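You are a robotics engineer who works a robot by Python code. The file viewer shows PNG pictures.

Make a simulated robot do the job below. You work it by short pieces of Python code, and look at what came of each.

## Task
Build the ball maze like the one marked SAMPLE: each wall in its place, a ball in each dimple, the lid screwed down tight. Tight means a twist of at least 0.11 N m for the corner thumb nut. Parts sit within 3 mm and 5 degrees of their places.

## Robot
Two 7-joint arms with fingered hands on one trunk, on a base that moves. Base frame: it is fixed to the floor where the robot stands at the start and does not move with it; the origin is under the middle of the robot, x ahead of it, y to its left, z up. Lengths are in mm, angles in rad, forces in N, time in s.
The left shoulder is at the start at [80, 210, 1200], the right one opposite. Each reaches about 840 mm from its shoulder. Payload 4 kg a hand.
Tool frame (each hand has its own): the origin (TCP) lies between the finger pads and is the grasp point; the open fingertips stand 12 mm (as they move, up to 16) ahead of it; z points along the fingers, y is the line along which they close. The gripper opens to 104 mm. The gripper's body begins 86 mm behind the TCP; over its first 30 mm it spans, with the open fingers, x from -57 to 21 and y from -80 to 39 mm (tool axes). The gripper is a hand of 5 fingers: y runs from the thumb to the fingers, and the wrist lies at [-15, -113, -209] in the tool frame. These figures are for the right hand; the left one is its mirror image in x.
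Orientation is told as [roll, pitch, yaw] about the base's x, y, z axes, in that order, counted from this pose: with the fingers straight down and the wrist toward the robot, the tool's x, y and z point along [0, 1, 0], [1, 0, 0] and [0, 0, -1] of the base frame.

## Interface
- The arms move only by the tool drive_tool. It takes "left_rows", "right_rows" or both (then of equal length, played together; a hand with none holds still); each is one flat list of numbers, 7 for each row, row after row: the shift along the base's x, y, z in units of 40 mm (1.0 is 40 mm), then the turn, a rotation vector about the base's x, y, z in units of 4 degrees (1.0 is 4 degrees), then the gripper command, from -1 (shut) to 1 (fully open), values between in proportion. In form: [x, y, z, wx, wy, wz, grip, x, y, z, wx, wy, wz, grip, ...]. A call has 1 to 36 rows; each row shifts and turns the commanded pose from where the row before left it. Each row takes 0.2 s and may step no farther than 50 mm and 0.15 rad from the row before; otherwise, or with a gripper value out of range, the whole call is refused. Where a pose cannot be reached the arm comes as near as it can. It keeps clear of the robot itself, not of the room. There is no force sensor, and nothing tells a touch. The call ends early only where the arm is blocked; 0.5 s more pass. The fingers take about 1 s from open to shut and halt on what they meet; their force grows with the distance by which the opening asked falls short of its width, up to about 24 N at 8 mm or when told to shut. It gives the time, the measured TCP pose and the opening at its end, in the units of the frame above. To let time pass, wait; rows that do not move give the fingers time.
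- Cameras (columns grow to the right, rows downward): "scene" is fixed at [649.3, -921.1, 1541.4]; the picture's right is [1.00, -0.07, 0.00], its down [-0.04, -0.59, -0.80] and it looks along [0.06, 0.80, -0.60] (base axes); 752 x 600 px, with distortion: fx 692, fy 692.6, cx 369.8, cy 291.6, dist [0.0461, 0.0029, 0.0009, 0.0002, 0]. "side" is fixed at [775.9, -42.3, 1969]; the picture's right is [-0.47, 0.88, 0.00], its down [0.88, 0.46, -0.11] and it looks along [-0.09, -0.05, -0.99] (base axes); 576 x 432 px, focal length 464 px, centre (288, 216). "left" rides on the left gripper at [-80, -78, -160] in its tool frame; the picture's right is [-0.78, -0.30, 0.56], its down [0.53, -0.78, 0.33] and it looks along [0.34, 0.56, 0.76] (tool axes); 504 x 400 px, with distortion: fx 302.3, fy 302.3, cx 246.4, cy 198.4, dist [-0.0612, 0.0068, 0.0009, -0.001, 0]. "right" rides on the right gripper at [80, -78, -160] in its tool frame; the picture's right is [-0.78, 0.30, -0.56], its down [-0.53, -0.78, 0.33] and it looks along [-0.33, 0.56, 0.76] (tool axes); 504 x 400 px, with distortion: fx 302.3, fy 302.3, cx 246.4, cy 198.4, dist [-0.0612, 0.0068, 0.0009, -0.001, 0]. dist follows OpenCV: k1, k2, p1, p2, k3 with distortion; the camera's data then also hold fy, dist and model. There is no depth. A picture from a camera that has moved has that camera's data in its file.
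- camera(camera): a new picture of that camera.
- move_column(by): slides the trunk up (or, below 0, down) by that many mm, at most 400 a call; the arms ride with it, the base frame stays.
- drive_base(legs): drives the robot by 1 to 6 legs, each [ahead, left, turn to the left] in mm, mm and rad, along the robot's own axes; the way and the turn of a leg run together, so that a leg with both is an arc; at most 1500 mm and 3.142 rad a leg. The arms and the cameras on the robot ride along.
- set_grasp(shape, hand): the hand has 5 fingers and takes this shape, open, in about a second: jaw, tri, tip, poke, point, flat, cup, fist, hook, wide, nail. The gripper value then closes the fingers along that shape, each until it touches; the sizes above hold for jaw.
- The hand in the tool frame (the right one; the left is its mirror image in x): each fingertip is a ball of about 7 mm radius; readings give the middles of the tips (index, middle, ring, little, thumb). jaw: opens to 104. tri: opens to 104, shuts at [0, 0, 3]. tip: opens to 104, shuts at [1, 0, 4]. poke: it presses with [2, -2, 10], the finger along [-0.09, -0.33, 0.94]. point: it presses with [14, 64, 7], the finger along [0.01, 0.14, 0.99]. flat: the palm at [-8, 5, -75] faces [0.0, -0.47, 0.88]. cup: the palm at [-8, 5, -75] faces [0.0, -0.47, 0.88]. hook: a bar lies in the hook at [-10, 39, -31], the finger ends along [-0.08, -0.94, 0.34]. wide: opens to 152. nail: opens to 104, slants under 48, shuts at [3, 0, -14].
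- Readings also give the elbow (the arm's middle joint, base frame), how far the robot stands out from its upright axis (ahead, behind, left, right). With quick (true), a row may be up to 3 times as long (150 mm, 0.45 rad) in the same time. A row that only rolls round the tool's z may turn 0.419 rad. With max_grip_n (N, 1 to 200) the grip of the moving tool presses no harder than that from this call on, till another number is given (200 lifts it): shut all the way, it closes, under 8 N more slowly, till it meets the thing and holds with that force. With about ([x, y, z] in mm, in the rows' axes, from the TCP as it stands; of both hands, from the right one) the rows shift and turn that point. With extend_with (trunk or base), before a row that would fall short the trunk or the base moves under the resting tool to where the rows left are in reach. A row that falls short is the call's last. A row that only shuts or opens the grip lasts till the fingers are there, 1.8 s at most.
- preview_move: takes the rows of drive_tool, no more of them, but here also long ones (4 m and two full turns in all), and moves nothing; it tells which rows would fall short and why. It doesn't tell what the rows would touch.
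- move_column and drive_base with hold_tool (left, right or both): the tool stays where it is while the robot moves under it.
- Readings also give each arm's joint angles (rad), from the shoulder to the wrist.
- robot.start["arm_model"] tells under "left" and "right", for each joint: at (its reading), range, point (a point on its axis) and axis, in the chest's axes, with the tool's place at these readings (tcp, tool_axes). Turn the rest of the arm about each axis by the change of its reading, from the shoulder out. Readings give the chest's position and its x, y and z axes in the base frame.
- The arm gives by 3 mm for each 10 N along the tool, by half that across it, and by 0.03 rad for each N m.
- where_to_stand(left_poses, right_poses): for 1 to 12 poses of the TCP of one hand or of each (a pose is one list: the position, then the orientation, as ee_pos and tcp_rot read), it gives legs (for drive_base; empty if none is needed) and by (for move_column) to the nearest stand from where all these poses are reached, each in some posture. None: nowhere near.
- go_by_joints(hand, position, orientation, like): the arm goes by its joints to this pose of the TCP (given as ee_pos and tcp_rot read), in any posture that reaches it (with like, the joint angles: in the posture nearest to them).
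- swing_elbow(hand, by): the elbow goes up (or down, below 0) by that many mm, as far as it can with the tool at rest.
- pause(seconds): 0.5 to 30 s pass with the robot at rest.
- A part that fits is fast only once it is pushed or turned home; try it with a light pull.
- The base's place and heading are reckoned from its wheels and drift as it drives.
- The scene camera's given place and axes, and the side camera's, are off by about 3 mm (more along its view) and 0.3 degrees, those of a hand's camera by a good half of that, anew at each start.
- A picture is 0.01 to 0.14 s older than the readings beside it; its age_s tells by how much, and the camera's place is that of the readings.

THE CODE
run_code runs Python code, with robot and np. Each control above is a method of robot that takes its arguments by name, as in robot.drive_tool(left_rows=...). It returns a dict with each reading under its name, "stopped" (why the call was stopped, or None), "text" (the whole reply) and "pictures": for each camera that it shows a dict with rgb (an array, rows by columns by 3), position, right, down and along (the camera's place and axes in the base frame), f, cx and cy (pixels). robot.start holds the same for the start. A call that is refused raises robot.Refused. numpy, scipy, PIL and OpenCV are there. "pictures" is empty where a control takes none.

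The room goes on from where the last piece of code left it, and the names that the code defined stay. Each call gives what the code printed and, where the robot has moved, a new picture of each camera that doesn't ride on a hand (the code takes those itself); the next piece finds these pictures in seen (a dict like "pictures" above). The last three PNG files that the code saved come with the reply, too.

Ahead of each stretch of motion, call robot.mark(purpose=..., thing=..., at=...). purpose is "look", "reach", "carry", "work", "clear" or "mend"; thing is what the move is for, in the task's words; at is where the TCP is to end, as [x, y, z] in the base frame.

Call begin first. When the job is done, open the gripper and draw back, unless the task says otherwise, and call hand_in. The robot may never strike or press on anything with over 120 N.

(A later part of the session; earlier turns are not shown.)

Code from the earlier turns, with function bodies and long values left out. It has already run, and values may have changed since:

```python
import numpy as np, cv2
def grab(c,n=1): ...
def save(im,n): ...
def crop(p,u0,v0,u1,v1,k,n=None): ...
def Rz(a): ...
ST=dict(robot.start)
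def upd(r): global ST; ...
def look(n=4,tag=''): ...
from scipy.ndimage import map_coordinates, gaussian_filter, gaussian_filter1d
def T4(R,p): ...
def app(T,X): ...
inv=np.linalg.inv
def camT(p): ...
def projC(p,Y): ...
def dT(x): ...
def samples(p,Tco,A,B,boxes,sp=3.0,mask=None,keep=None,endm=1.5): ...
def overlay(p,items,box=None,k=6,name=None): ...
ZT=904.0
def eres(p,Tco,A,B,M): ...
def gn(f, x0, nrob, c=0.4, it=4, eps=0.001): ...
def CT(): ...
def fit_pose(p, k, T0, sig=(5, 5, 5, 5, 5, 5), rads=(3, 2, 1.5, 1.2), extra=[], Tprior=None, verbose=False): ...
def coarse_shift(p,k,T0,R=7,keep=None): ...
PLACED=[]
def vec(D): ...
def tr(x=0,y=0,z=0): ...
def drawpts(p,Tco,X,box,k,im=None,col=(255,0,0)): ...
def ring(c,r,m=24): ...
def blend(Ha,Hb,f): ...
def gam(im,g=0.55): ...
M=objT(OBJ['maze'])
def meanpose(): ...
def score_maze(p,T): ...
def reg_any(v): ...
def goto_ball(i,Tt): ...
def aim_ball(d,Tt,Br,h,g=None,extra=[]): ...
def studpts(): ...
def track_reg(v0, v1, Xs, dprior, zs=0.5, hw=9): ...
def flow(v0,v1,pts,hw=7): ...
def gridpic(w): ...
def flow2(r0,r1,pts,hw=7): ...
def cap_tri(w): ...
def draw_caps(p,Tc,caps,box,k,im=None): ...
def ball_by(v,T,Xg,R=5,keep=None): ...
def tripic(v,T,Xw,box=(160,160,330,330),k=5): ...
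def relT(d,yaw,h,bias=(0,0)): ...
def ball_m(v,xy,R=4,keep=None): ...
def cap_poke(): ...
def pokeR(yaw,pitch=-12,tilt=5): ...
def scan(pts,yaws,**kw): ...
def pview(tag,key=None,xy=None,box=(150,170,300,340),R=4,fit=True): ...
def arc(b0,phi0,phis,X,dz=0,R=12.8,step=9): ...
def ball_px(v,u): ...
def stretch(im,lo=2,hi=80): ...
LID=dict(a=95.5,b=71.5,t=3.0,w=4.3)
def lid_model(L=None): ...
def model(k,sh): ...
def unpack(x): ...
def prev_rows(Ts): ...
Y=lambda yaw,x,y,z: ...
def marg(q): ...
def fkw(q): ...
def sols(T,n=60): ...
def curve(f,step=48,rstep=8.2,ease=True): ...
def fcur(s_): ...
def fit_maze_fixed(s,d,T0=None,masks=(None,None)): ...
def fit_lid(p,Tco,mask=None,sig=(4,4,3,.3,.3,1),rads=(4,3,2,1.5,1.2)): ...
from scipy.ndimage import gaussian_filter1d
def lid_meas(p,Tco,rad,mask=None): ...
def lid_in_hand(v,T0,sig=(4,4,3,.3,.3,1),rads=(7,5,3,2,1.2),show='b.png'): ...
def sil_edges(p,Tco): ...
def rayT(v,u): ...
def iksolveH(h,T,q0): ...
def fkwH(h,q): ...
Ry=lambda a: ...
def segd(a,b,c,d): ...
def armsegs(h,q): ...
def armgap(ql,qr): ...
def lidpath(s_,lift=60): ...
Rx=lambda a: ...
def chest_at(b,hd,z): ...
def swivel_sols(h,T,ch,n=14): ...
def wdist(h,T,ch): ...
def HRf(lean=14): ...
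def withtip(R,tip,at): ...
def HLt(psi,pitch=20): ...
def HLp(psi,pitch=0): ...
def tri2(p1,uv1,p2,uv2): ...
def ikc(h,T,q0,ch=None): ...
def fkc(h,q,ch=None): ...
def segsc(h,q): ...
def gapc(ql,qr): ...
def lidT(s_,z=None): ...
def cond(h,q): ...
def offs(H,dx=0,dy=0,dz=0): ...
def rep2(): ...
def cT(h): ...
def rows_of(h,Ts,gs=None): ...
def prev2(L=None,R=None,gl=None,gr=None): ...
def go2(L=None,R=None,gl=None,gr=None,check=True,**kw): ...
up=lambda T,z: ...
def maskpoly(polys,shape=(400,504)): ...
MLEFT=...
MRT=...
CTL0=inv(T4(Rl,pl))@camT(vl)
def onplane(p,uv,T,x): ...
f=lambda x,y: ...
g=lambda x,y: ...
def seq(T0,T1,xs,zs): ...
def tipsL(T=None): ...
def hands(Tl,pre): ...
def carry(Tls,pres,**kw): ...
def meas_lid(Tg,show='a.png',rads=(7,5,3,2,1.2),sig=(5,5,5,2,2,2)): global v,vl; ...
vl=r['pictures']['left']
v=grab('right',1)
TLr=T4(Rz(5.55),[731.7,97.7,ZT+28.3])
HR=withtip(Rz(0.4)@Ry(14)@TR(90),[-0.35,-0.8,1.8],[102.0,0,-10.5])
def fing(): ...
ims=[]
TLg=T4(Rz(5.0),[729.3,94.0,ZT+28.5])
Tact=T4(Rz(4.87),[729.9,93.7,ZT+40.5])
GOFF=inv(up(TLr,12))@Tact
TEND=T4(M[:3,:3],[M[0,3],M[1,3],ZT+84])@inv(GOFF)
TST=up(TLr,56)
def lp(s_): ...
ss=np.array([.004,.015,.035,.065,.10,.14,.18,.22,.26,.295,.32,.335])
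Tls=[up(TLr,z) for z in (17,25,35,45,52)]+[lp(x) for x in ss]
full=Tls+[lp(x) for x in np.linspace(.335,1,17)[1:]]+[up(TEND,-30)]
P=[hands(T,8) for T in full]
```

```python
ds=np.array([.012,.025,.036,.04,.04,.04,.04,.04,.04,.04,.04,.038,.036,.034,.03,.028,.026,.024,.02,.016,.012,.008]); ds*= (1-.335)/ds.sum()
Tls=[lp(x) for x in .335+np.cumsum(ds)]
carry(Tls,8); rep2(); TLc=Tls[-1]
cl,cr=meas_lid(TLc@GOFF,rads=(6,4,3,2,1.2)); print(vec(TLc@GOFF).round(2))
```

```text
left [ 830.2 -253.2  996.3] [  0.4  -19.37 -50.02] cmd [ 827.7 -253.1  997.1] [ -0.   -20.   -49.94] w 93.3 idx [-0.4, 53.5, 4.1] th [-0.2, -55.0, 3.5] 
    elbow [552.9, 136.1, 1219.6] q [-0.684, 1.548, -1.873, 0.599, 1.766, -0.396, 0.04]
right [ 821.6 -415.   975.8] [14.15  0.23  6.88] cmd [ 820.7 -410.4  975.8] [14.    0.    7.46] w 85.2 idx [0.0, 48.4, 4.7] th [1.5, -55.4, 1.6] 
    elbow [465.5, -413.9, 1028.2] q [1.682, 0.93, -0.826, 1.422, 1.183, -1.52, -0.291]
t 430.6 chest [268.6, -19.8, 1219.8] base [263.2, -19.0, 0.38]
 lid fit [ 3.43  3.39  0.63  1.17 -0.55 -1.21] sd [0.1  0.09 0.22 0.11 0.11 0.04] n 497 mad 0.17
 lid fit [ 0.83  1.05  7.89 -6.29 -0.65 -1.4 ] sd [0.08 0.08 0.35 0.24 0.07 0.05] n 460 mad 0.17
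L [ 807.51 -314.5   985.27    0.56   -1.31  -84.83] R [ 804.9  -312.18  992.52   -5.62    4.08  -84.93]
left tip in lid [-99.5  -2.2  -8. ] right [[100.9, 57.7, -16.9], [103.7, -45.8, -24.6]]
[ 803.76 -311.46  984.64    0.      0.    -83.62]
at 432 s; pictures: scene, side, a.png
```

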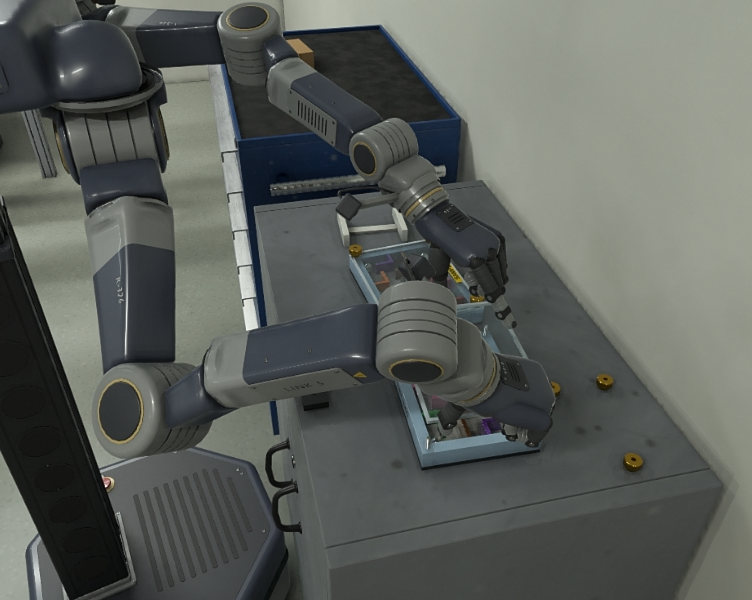

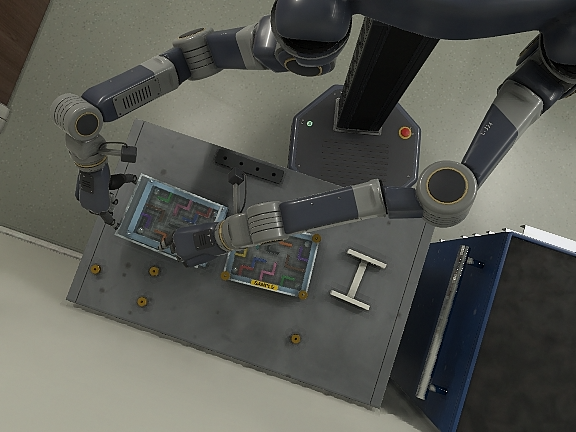

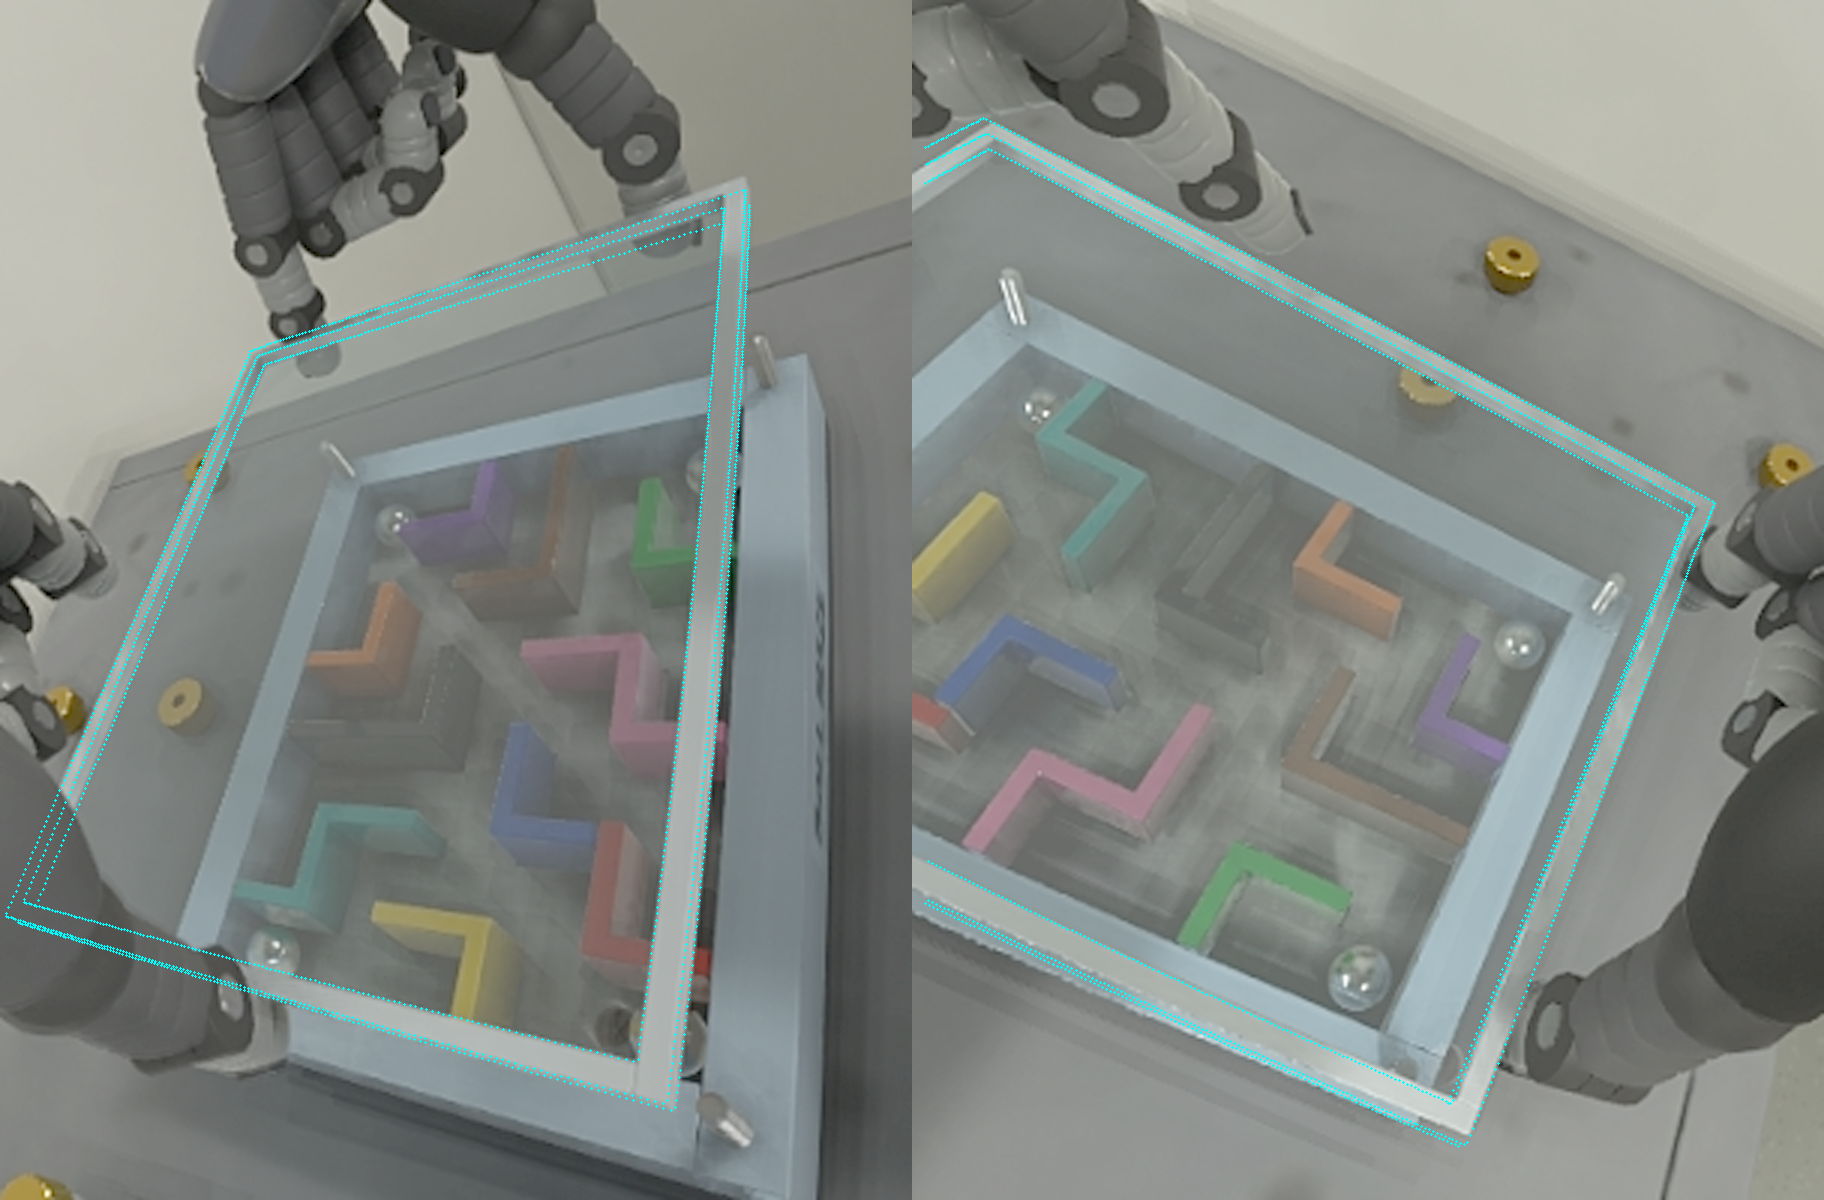

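```python
from scipy.ndimage import spline_filter
def lid_meas2(p,Tco,rad,mask=None,L=None):
    L=LID if L is None else L
    A,B,bx=lid_model(L); keep=[(i//4)%2==0 for i in range(16)]
    I,t,u,nr=samples(p,Tco,A,B,[],2.0,mask,keep,endm=3)
    X=A[I]+(B[I]-A[I])*t[:,None]; Xm=X.copy(); ax=np.abs(A[I][:,0]-B[I][:,0])<1e-6
    Xm[ax,0]=np.sign(X[ax,0])*(L['a']-L['w']/2); Xm[~ax,1]=np.sign(X[~ax,1])*(L['b']-L['w']/2)
    sg=np.sign(((projC(p,app(Tco,Xm))-u)*nr).sum(1))
    if 'gr' not in p: p['gr']=spline_filter(p['rgb'][...,0].astype(float),3)
    s_=np.arange(-rad-1.5,rad+1.51,.125); tg=np.c_[nr[:,1],-nr[:,0]]
    Q=u[:,None,None,:]+s_[None,:,None,None]*nr[:,None,None,:]+np.array([-1,0,1.])[None,None,:,None]*tg[:,None,None,:]
    pr=map_coordinates(p['gr'],[Q[...,1],Q[...,0]],order=3,prefilter=False,mode='nearest').mean(2); g=gaussian_filter1d(pr,3,axis=1,order=1,mode='nearest')*8*sg[:,None]
    pk=(g[:,1:-1]>g[:,:-2])&(g[:,1:-1]>=g[:,2:])&(np.abs(s_[1:-1])<=rad)&(g[:,1:-1]>0)
    sc=np.where(pk,np.abs(g[:,1:-1])**.7*np.exp(-.5*(s_[1:-1]/rad)**2),0); j=sc.argmax(1)+1; st=np.where(sc.max(1)>0,g[np.arange(len(u)),j],0); w=np.where(st>4,np.minimum(1,st/15),0); ok=w>0
    return I[ok],t[ok],(u+s_[j][:,None]*nr)[ok],nr[ok],w[ok]
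def fit_lid2(p,Tco,mask,sig=(5,5,3,1.5,1.5,2),rads=(4,3,2,1.2)):
    A,B,_=lid_model(); T=Tco.copy()
    for rad in rads:
        m=lid_meas2(p,T,rad,mask)
        def f(y):
            Tx=T@dT(y); return eres(p,Tx,A,B,m),m[4],vec(inv(Tco)@Tx)/np.array(sig)
        y,sd,r=gn(f,np.zeros(6),0,c=rad/4,it=3); T=T@dT(y)
    return T,m,r
def stripmask(p,Tco,g=2):
    m=np.zeros((400,504),np.uint8)
    for lo,hi in lid_model()[2]:
        ax=0 if hi[0]-lo[0]>50 else 1
        for a in np.linspace(0,1,13)[:-1]:
            l2,h2=lo.copy(),hi.copy(); l2[ax]=lo[ax]+a*(hi[ax]-lo[ax]); h2[ax]=l2[ax]+(hi[ax]-lo[ax])/12
            C=np.array([[x,y,z] for x in(l2[0],h2[0]) for y in(l2[1],h2[1]) for z in(l2[2],h2[2])]); u=projC(p,app(Tco,C))
            cv2.fillConvexPoly(m,cv2.convexHull(np.clip(u,-2000,2000).round().astype(np.int32)),1)
    return cv2.dilate(m,np.ones((2*g+1,2*g+1),np.uint8))>0
def regcam(p,T0,mask):
    p['placed']=list(PLACED); p['mask']=mask; res=[]
    for Ts in [coarse_shift(p,'maze',T0),T0]+[T0@tr(*d_) for d_ in((2,0,0),(-2,0,0),(0,2,0),(0,-2,0))]:
        T=fit_pose(p,'maze',Ts,sig=(4,4,3,.5,.5,1),Tprior=T0); res.append((score_maze(p,T),T))
    res.sort(key=lambda z:-z[0]); print(' reg',[round(z[0],2) for z in res],vec(inv(T0)@res[0][1]).round(2)); return res[0][1]
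Th=meanpose(); Tg=T4(Rz(-84.8),[806.5,-314.5,985.2])
best={}
for nm,p_,Tw,mk in(('L',vl,camT(vl),MLEFT),('R',v,Th@CT(),MRT)):
    cands=[]
    for dd in [(0,0,0),(1.5,0,0),(-1.5,0,0),(0,1.5,0),(0,-1.5,0),(0,0,1.5),(0,0,-1.5)]:
        T,m,r=fit_lid2(p_,inv(Tw)@Tg@tr(*dd),mk); cands.append(((m[4]*np.exp(-r**2/.3)).sum(),T))
    cands.sort(key=lambda z:-z[0]); Tl_=cands[0][1]
    Tm_=regcam(p_,inv(Tw)@M,mk|stripmask(p_,Tl_)); best[nm]=(Tl_,Tm_)
    print(nm,[round(c[0]) for c in cands],'lid world',vec(Tw@Tl_).round(2),'lid in maze',vec(inv(Tm_)@Tl_).round(2))
def showboth(name='a.png'):
    ims=[]
    for nm,p_,box in(('L',vl,(200,0,504,400)),('R',v,(0,0,304,400))):
        Tl_,Tm_=best[nm]; A,B,bx=lid_model(); kk=[i for i in range(16) if (i//4)%2==0]
        im=overlay(p_,[(Tl_,(A[kk],B[kk],[]))],box,3)
        im=drawpts(p_,Tm_,studpts(),box,3,im); im=drawpts(p_,Tl_,np.vstack([ring([sx*87.6,sy*63.6,0],3.75) for sx in(-1,1) for sy in(-1,1)]),box,3,im,(0,255,0)); ims.append(im)
    save(gam(np.hstack(ims)),name)
showboth()
```

```text
reg [np.float64(4.03), np.float64(4.03), np.float64(4.03), np.float64(4.03), np.float64(3.94), np.float64(2.42)] [ 0.74  0.19  3.61  0.17 -0.15 -0.19]
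L [376, 324, 307, 302, 298, 292, 291] lid world [ 807.32 -314.    985.57    0.92   -0.62  -84.64] lid in maze [ 2.39  3.31 81.32  0.83  0.29 -0.84]
 reg [np.float64(5.18), np.float64(5.18), np.float64(5.18), np.float64(5.18), np.float64(5.18), np.float64(5.18)] [ 0.59 -0.45  0.48 -0.12 -0.01  0.03]
R [475, 474, 474, 474, 474, 474, 474] lid world [ 805.99 -313.96  982.9     0.06   -0.25  -84.41] lid in maze [ 2.16  2.21 81.79  0.32 -0.12 -0.82]
at 434 s; pictures: a.png
```

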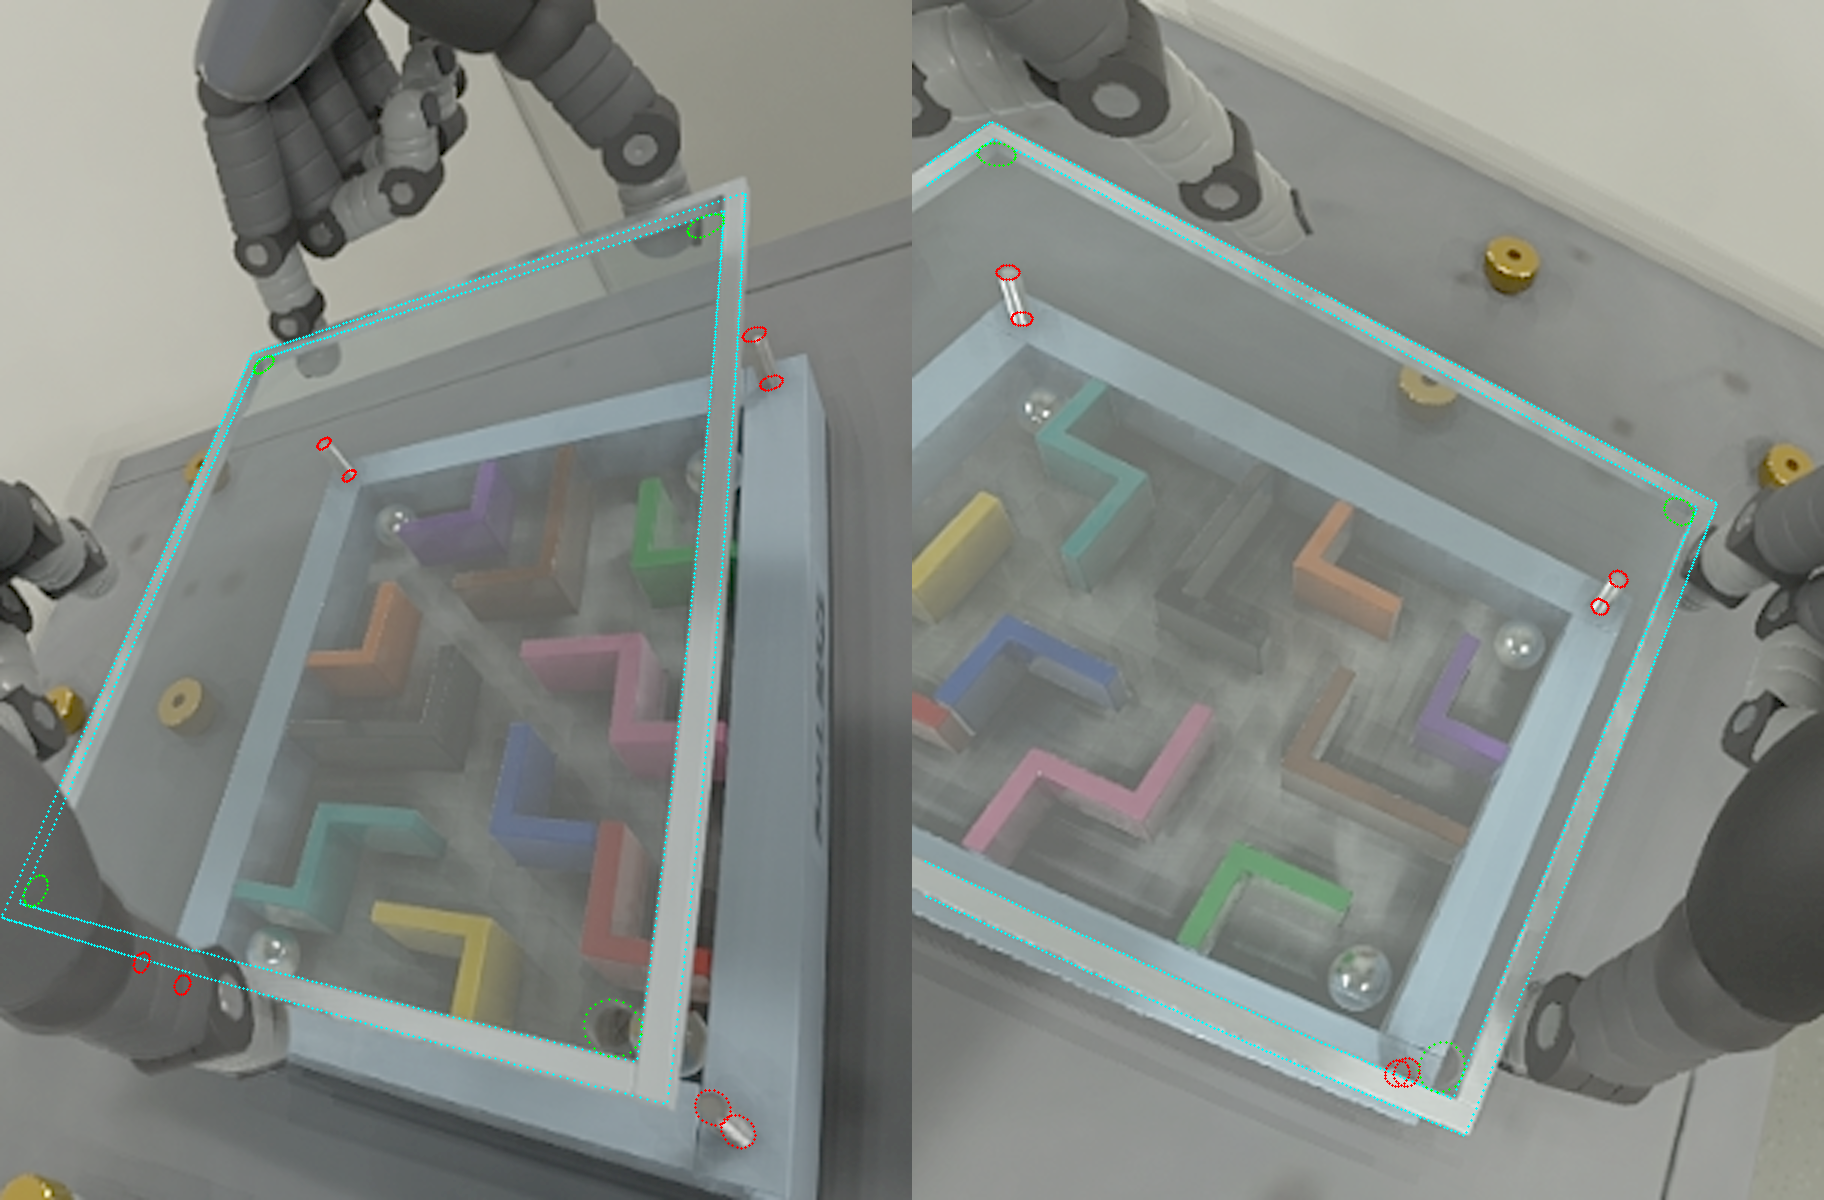

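```python
def move_lid(cur,goal,fr,pres=8):
    # cur, goal: lid poses in the maze frame
    global TLc
    D=M@goal@inv(cur)@inv(M); T1=D@TLc
    fr_=[(f if isinstance(f,tuple) else (f,f)) for f in fr]
    Tls=seq(TLc,T1,[f[0] for f in fr_],[f[1] for f in fr_]); carry(Tls,pres); TLc=T1
cur=dT(np.array([2.2,2.4,81.7,.3,-.05,-.82]))
move_lid(cur,tr(0,0,55.5),[(.3,.18),(.65,.45),(.9,.72),(1,.92),(1,1)])
def meas2(g,show=True):
    global vl,v
    vl=grab('left',4); v=look(); Th=meanpose(); out={}
    for nm,p_,Tw,mk in(('L',vl,camT(vl),MLEFT),('R',v,Th@CT(),MRT)):
        cands=[]
        for T0_ in [best[nm][0]]+[best[nm][0]@tr(*dd) for dd in [(1.5,0,0),(-1.5,0,0),(0,1.5,0),(0,-1.5,0),(0,0,1.5),(0,0,-1.5)]]+[inv(Tw)@M@g]:
            T,m,r=fit_lid2(p_,T0_,mk); cands.append(((m[4]*np.exp(-r**2/.3)).sum(),T))
        cands.sort(key=lambda z:-z[0]); Tl_=cands[0][1]
        Tm_=regcam(p_,inv(Tw)@M,mk|stripmask(p_,Tl_)); best[nm]=(Tl_,Tm_); out[nm]=inv(Tm_)@Tl_
        print(nm,[round(c[0]) for c in cands],'lid in maze',vec(out[nm]).round(2))
    print('left tip in lid',app(inv(best['L'][0])@inv(CTL0),np.array(ST['left_fingertips']))[4].round(1),'right',app(inv(best['R'][0])@inv(CT()),np.array(ST['right_fingertips']))[[0,4]].round(1).tolist())
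    if show: showboth()
    return out
fing(); o=meas2(tr(0,0,55.5))
```

```text
437.2 R [819.5, -409.6, 950.4] 84.7 [0.2, 50.5, 3.9] [0.8, -54.6, 1.0] L [827.6, -251.0, 970.4] 93.0 [-0.8, -55.0, 3.9]
 reg [np.float64(3.22), np.float64(3.22), np.float64(3.17), np.float64(3.17), np.float64(2.78), np.float64(2.75)] [-0.06 -0.75  2.61  0.13 -0.14 -0.18]
L [413, 413, 381, 342, 342, 342, 341, 289] lid in maze [ 0.64  1.76 55.62  0.99  0.04  0.55]
 reg [np.float64(4.11), np.float64(4.11), np.float64(4.11), np.float64(4.11), np.float64(3.93), np.float64(3.45)] [-0.87 -0.56 -0.12 -0.16 -0.07  0.03]
R [502, 502, 501, 501, 501, 500, 500, 500] lid in maze [ 0.25 -0.06 57.05  0.52 -0.02  0.52]
left tip in lid [-99.4  -1.8 -10. ] right [[100.3, 55.3, -12.1], [101.6, -49.8, -8.0]]
at 438 s; pictures: scene, side, a.png
```

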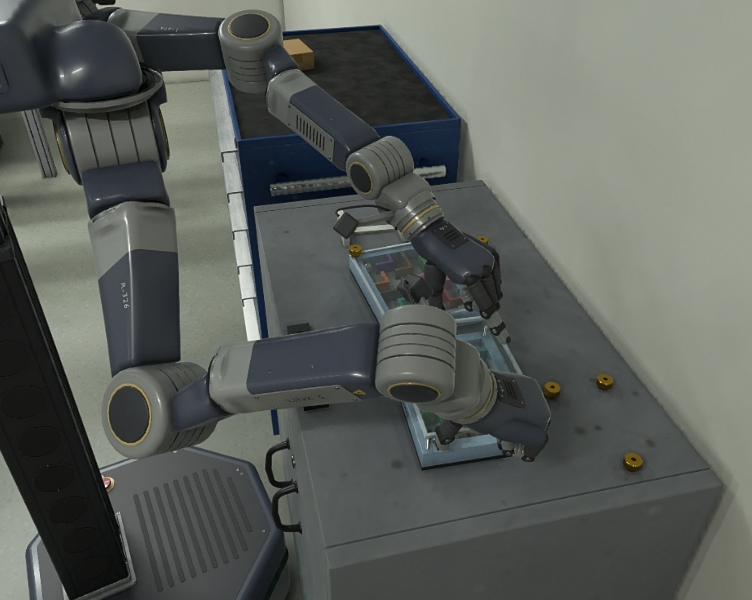

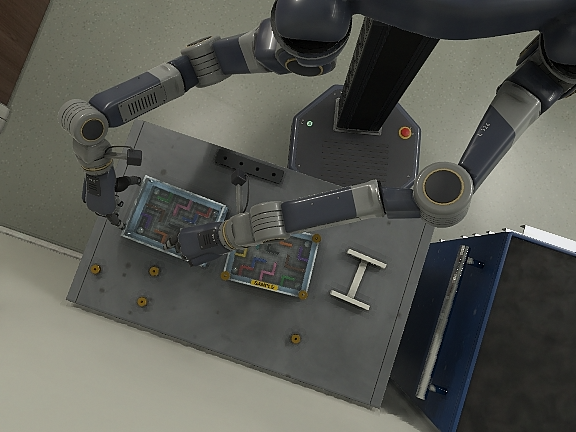

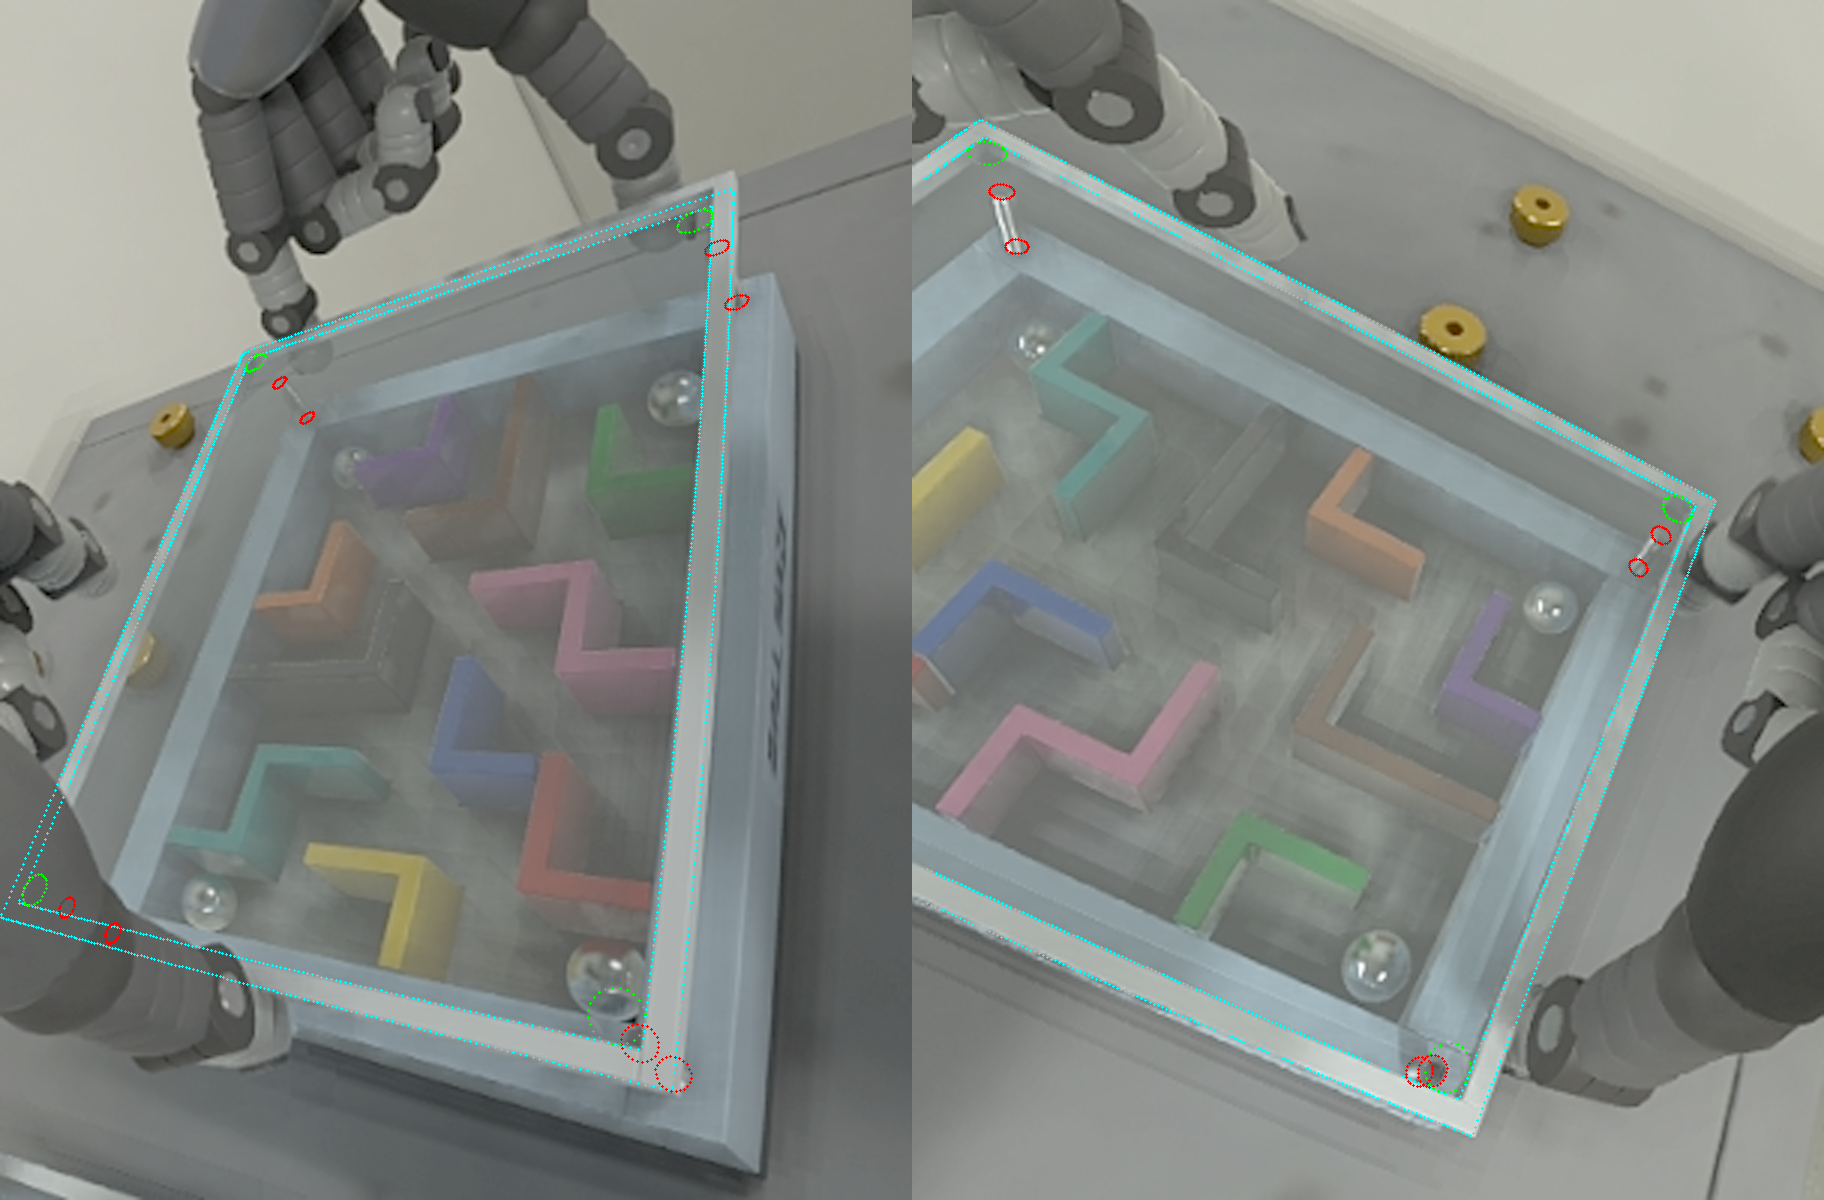

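```python
cur=dT(np.array([.3,.35,56.6,.5,0,.48]))
move_lid(cur,tr(0,0,47.8),[(.7,.15),(1,.35),(1,.55),(1,.78),(1,1)])
fing(); o=meas2(tr(0,0,47.8))
def holes(name='b.png'):
    ims=[]
    for nm,p_,cs in(('R',v,[(1,-1),(1,1),(-1,1)]),('L',vl,[(-1,-1),(1,-1),(1,1)])):
        row=[]
        for sx,sy in cs:
            u=projC(p_,app(best[nm][0],[sx*87.6,sy*63.6,0])); u0,v0=int(np.clip(u[0]-25,0,454)),int(np.clip(u[1]-25,0,350)); row.append(stretch(crop(p_,u0,v0,u0+50,v0+50,12)))
        ims.append(np.hstack(row))
    save(np.vstack(ims),name)
holes()
```

```text
441.7 R [818.3, -410.9, 942.8] 84.3 [1.0, 48.1, 3.9] [1.9, -56.1, 0.8] L [827.1, -250.4, 960.2] 93.4 [-0.1, -54.7, 2.7]
 reg [np.float64(3.05), np.float64(3.05), np.float64(3.04), np.float64(3.04), np.float64(3.0), np.float64(1.8)] [-1.82 -0.14  2.78  0.07 -0.07 -0.15]
L [346, 346, 346, 346, 346, 345, 345, 334] lid in maze [-0.37  0.02 47.14  0.29 -0.01  0.16]
 reg [np.float64(3.74), np.float64(3.68), np.float64(3.68), np.float64(3.68), np.float64(3.68), np.float64(3.1)] [-1.75  0.43 -0.08  0.54 -0.45 -0.28]
R [512, 512, 512, 512, 512, 512, 512, 512] lid in maze [ 1.57 -0.81 49.5  -0.97  0.16  0.06]
left tip in lid [-98.1   0.4  -9.5] right [[98.9, 52.9, -12.2], [100.5, -51.3, -8.2]]
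at 443 s; pictures: scene, side, a.png, b.png
```

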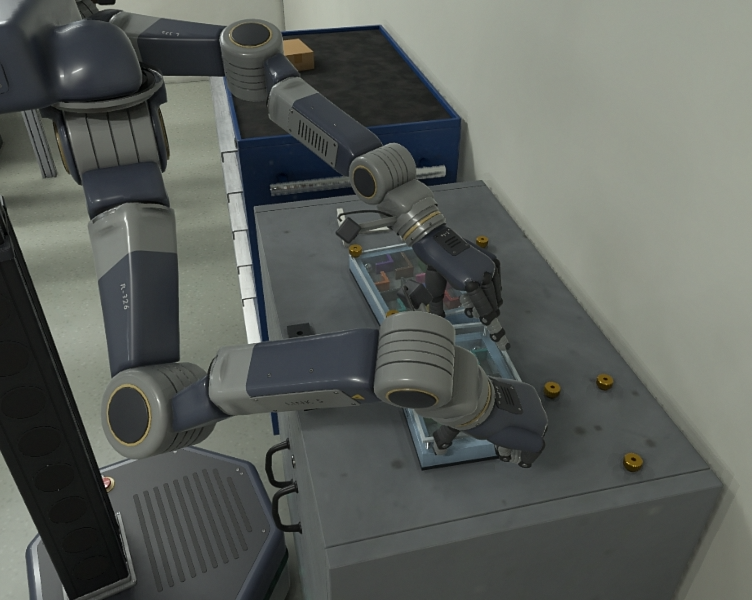

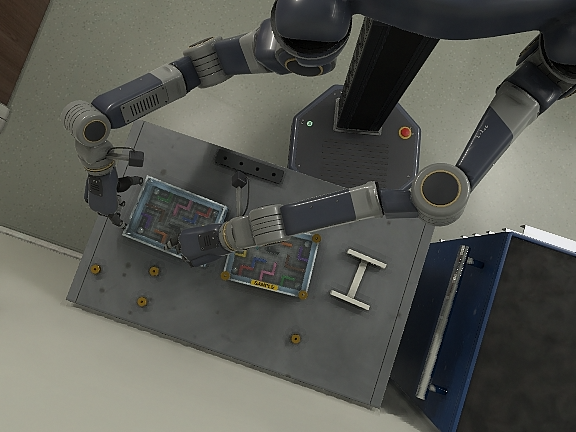

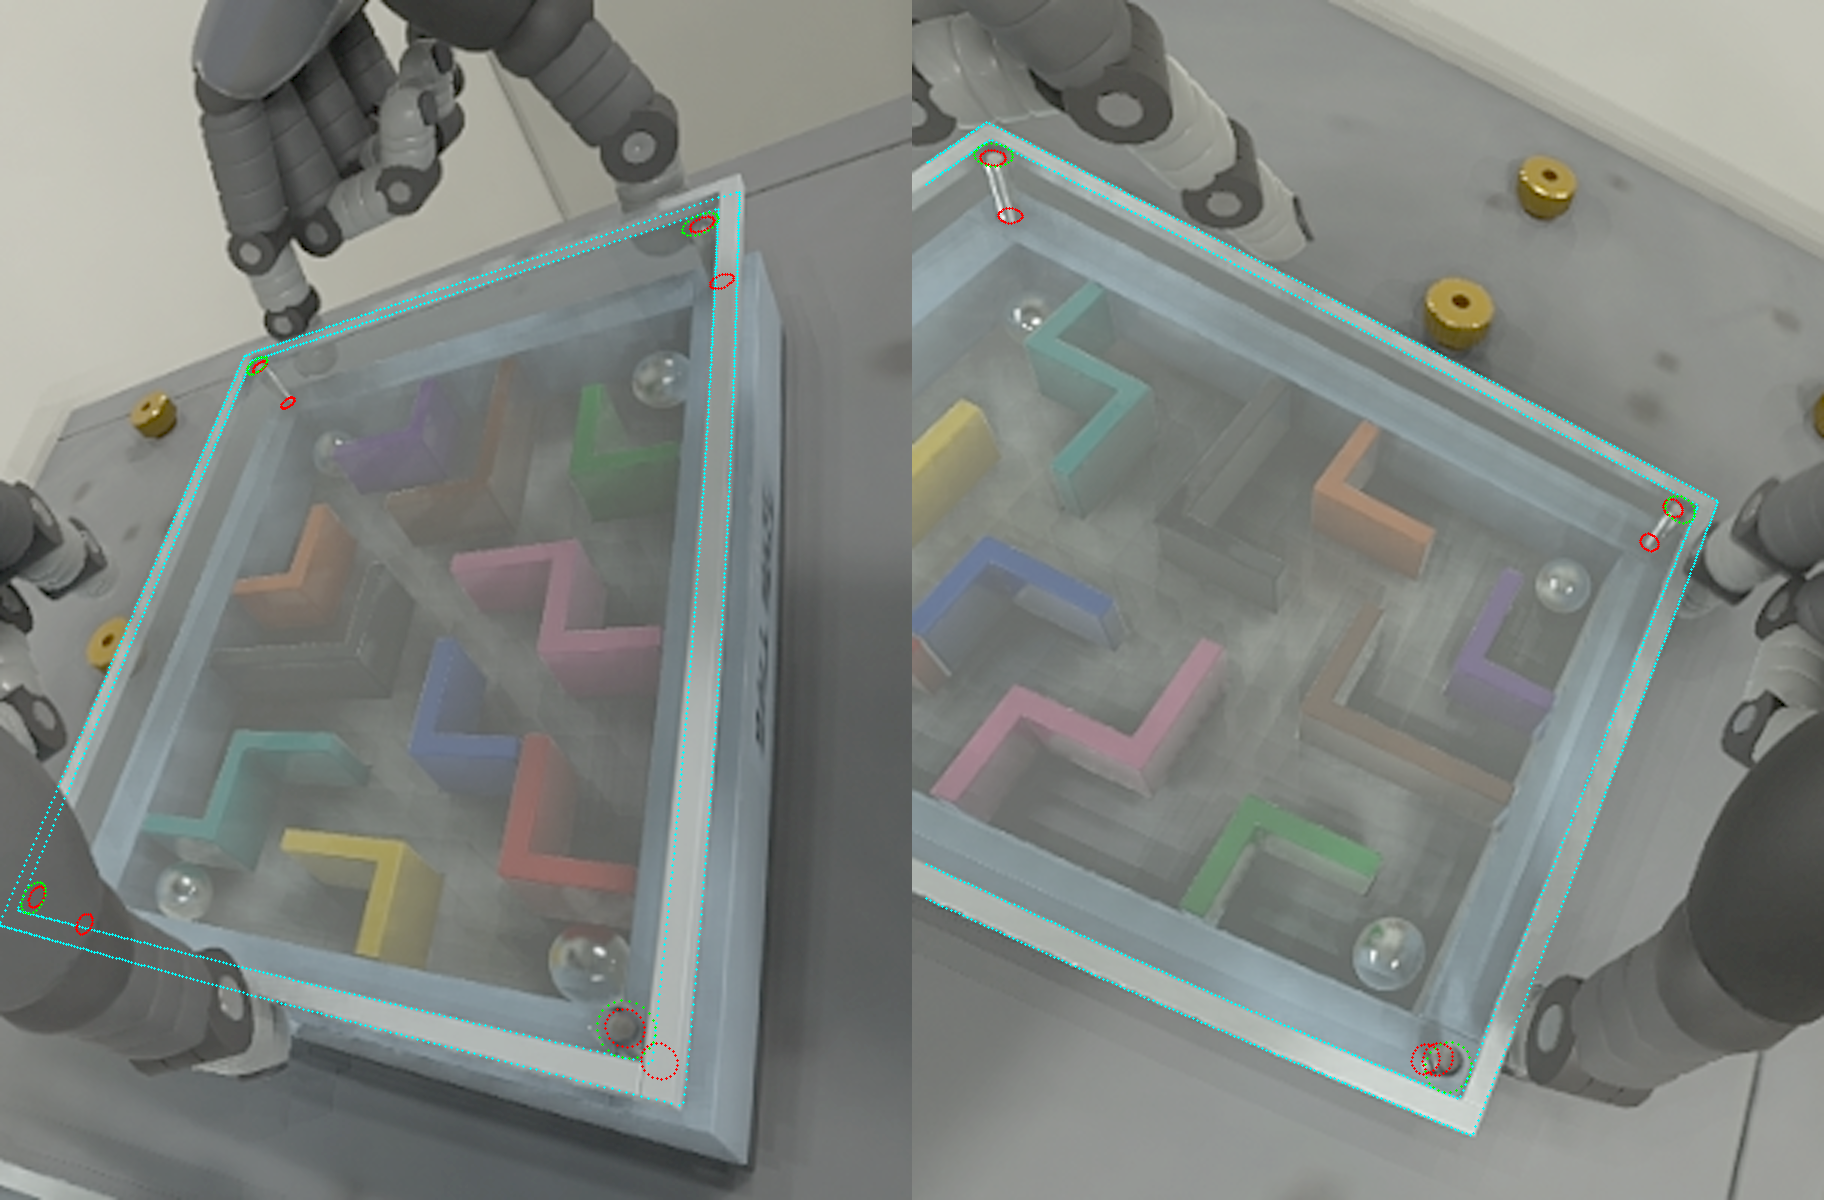

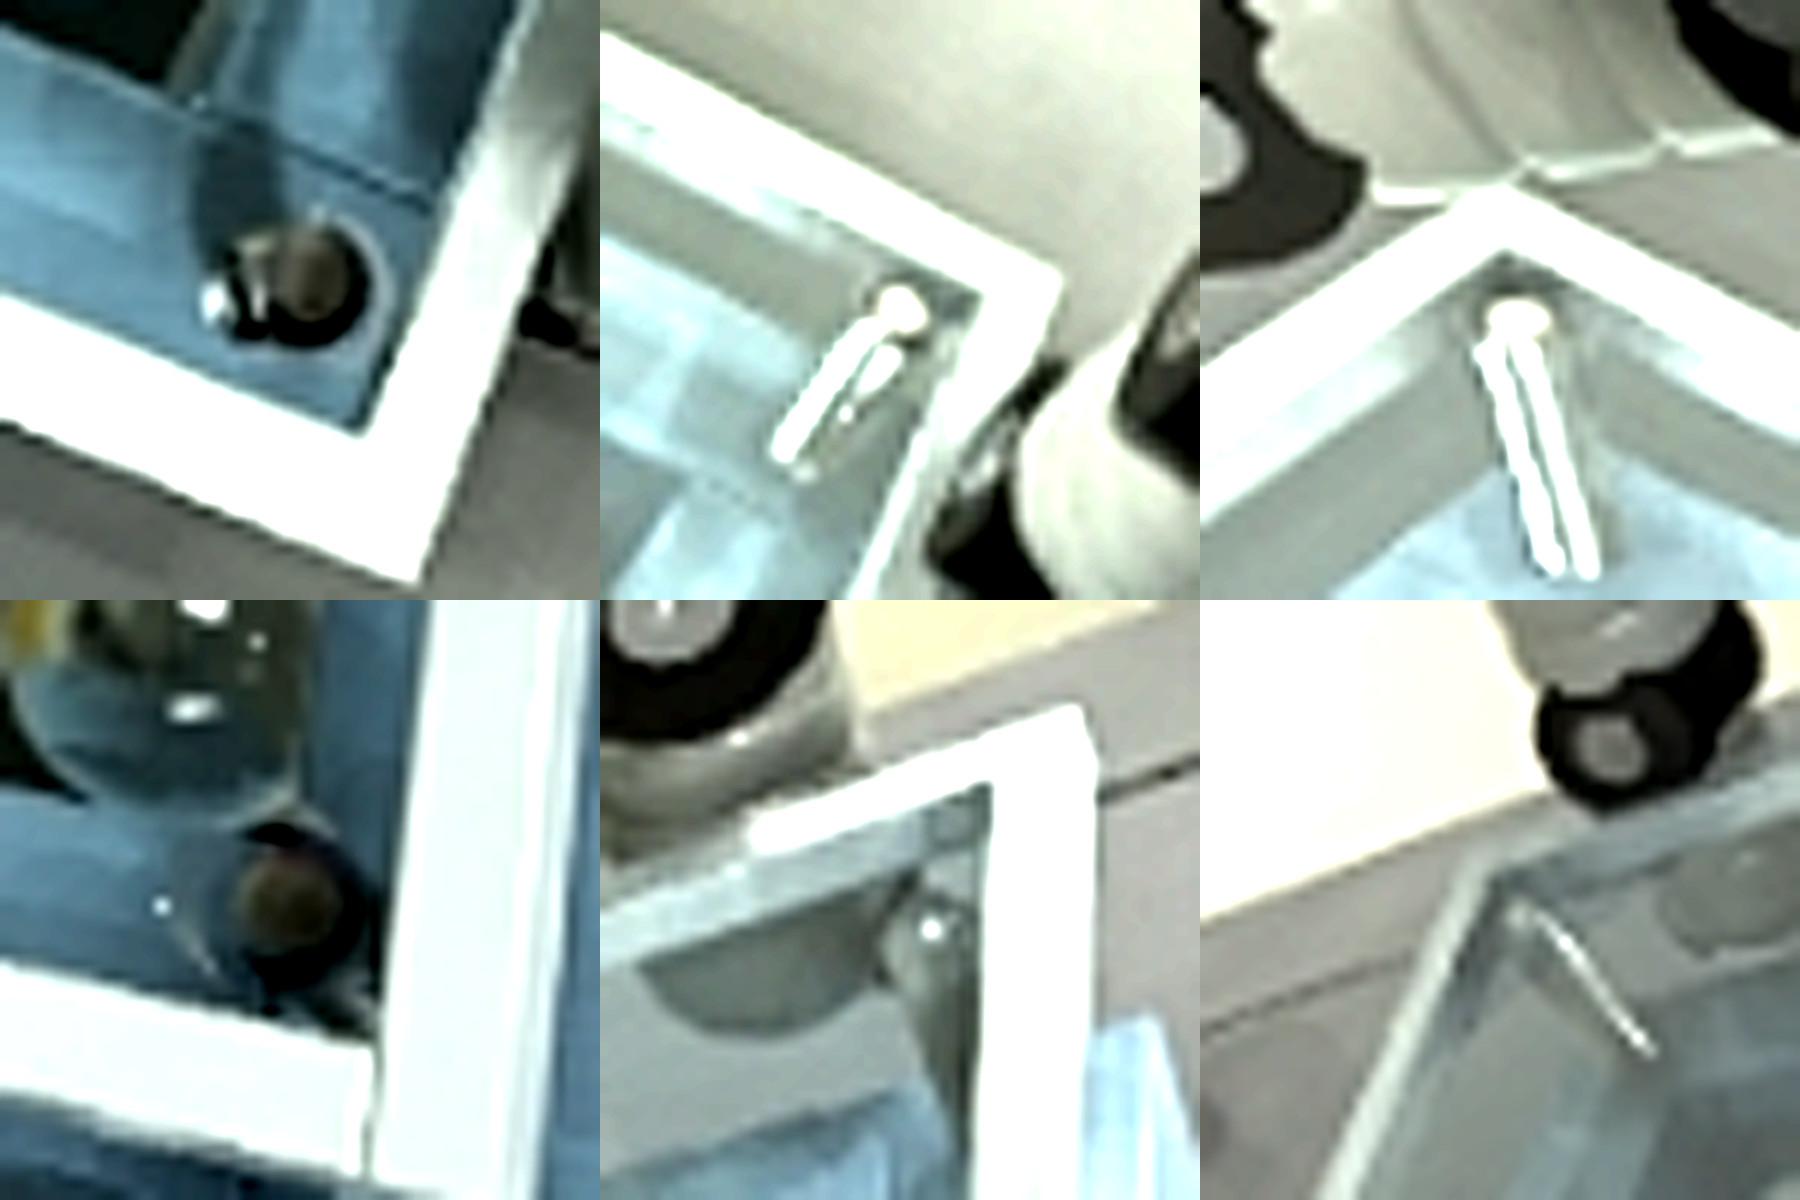

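```python
dz=[-1,-2,-2.8,-3.5,-4.1,-4.7,-5.4,-6.1,-6.8,-7.5,-8.1,-8.6,-9,-9.2,-9.2,-9.2]
pr=[7,5.6,4.2,3,1.8,.8,-.1,-1,-1.9,-2.8,-3.7,-4.8,-6.2,-8,-11,-15]
Tls=[up(TLc,z) for z in dz]; carry(Tls,pr); TLc=Tls[-1]
fing(); o=meas2(tr(0,0,33.5)); holes()
```

```text
449.4 R [820.2, -419.4, 931.9] 90.9 [0.2, 57.8, 2.5] [-0.7, -59.0, 0.8] L [821.5, -241.5, 954.4] 94.3 [1.0, -54.4, 2.6]
 reg [np.float64(3.99), np.float64(3.99), np.float64(3.99), np.float64(3.99), np.float64(3.25), np.float64(2.34)] [-0.4   0.03  3.02  0.14 -0.21 -0.11]
L [543, 543, 505, 432, 323, 319, 304, 303] lid in maze [ 0.28 -0.39 34.08 -0.02  0.07  0.21]
 reg [np.float64(4.24), np.float64(4.23), np.float64(4.21), np.float64(4.19), np.float64(4.19), np.float64(3.33)] [-0.89 -0.19  0.87 -0.05 -0.01  0.08]
R [606, 424, 424, 424, 423, 314, 261, 261] lid in maze [ 0.7  -0.28 34.22 -0.07 -0.12  0.16]
left tip in lid [-108.1   -2.1   -3.7] right [[107.5, 62.2, -7.1], [111.0, -54.5, -4.2]]
at 451 s; pictures: scene, side, a.png, b.png
```

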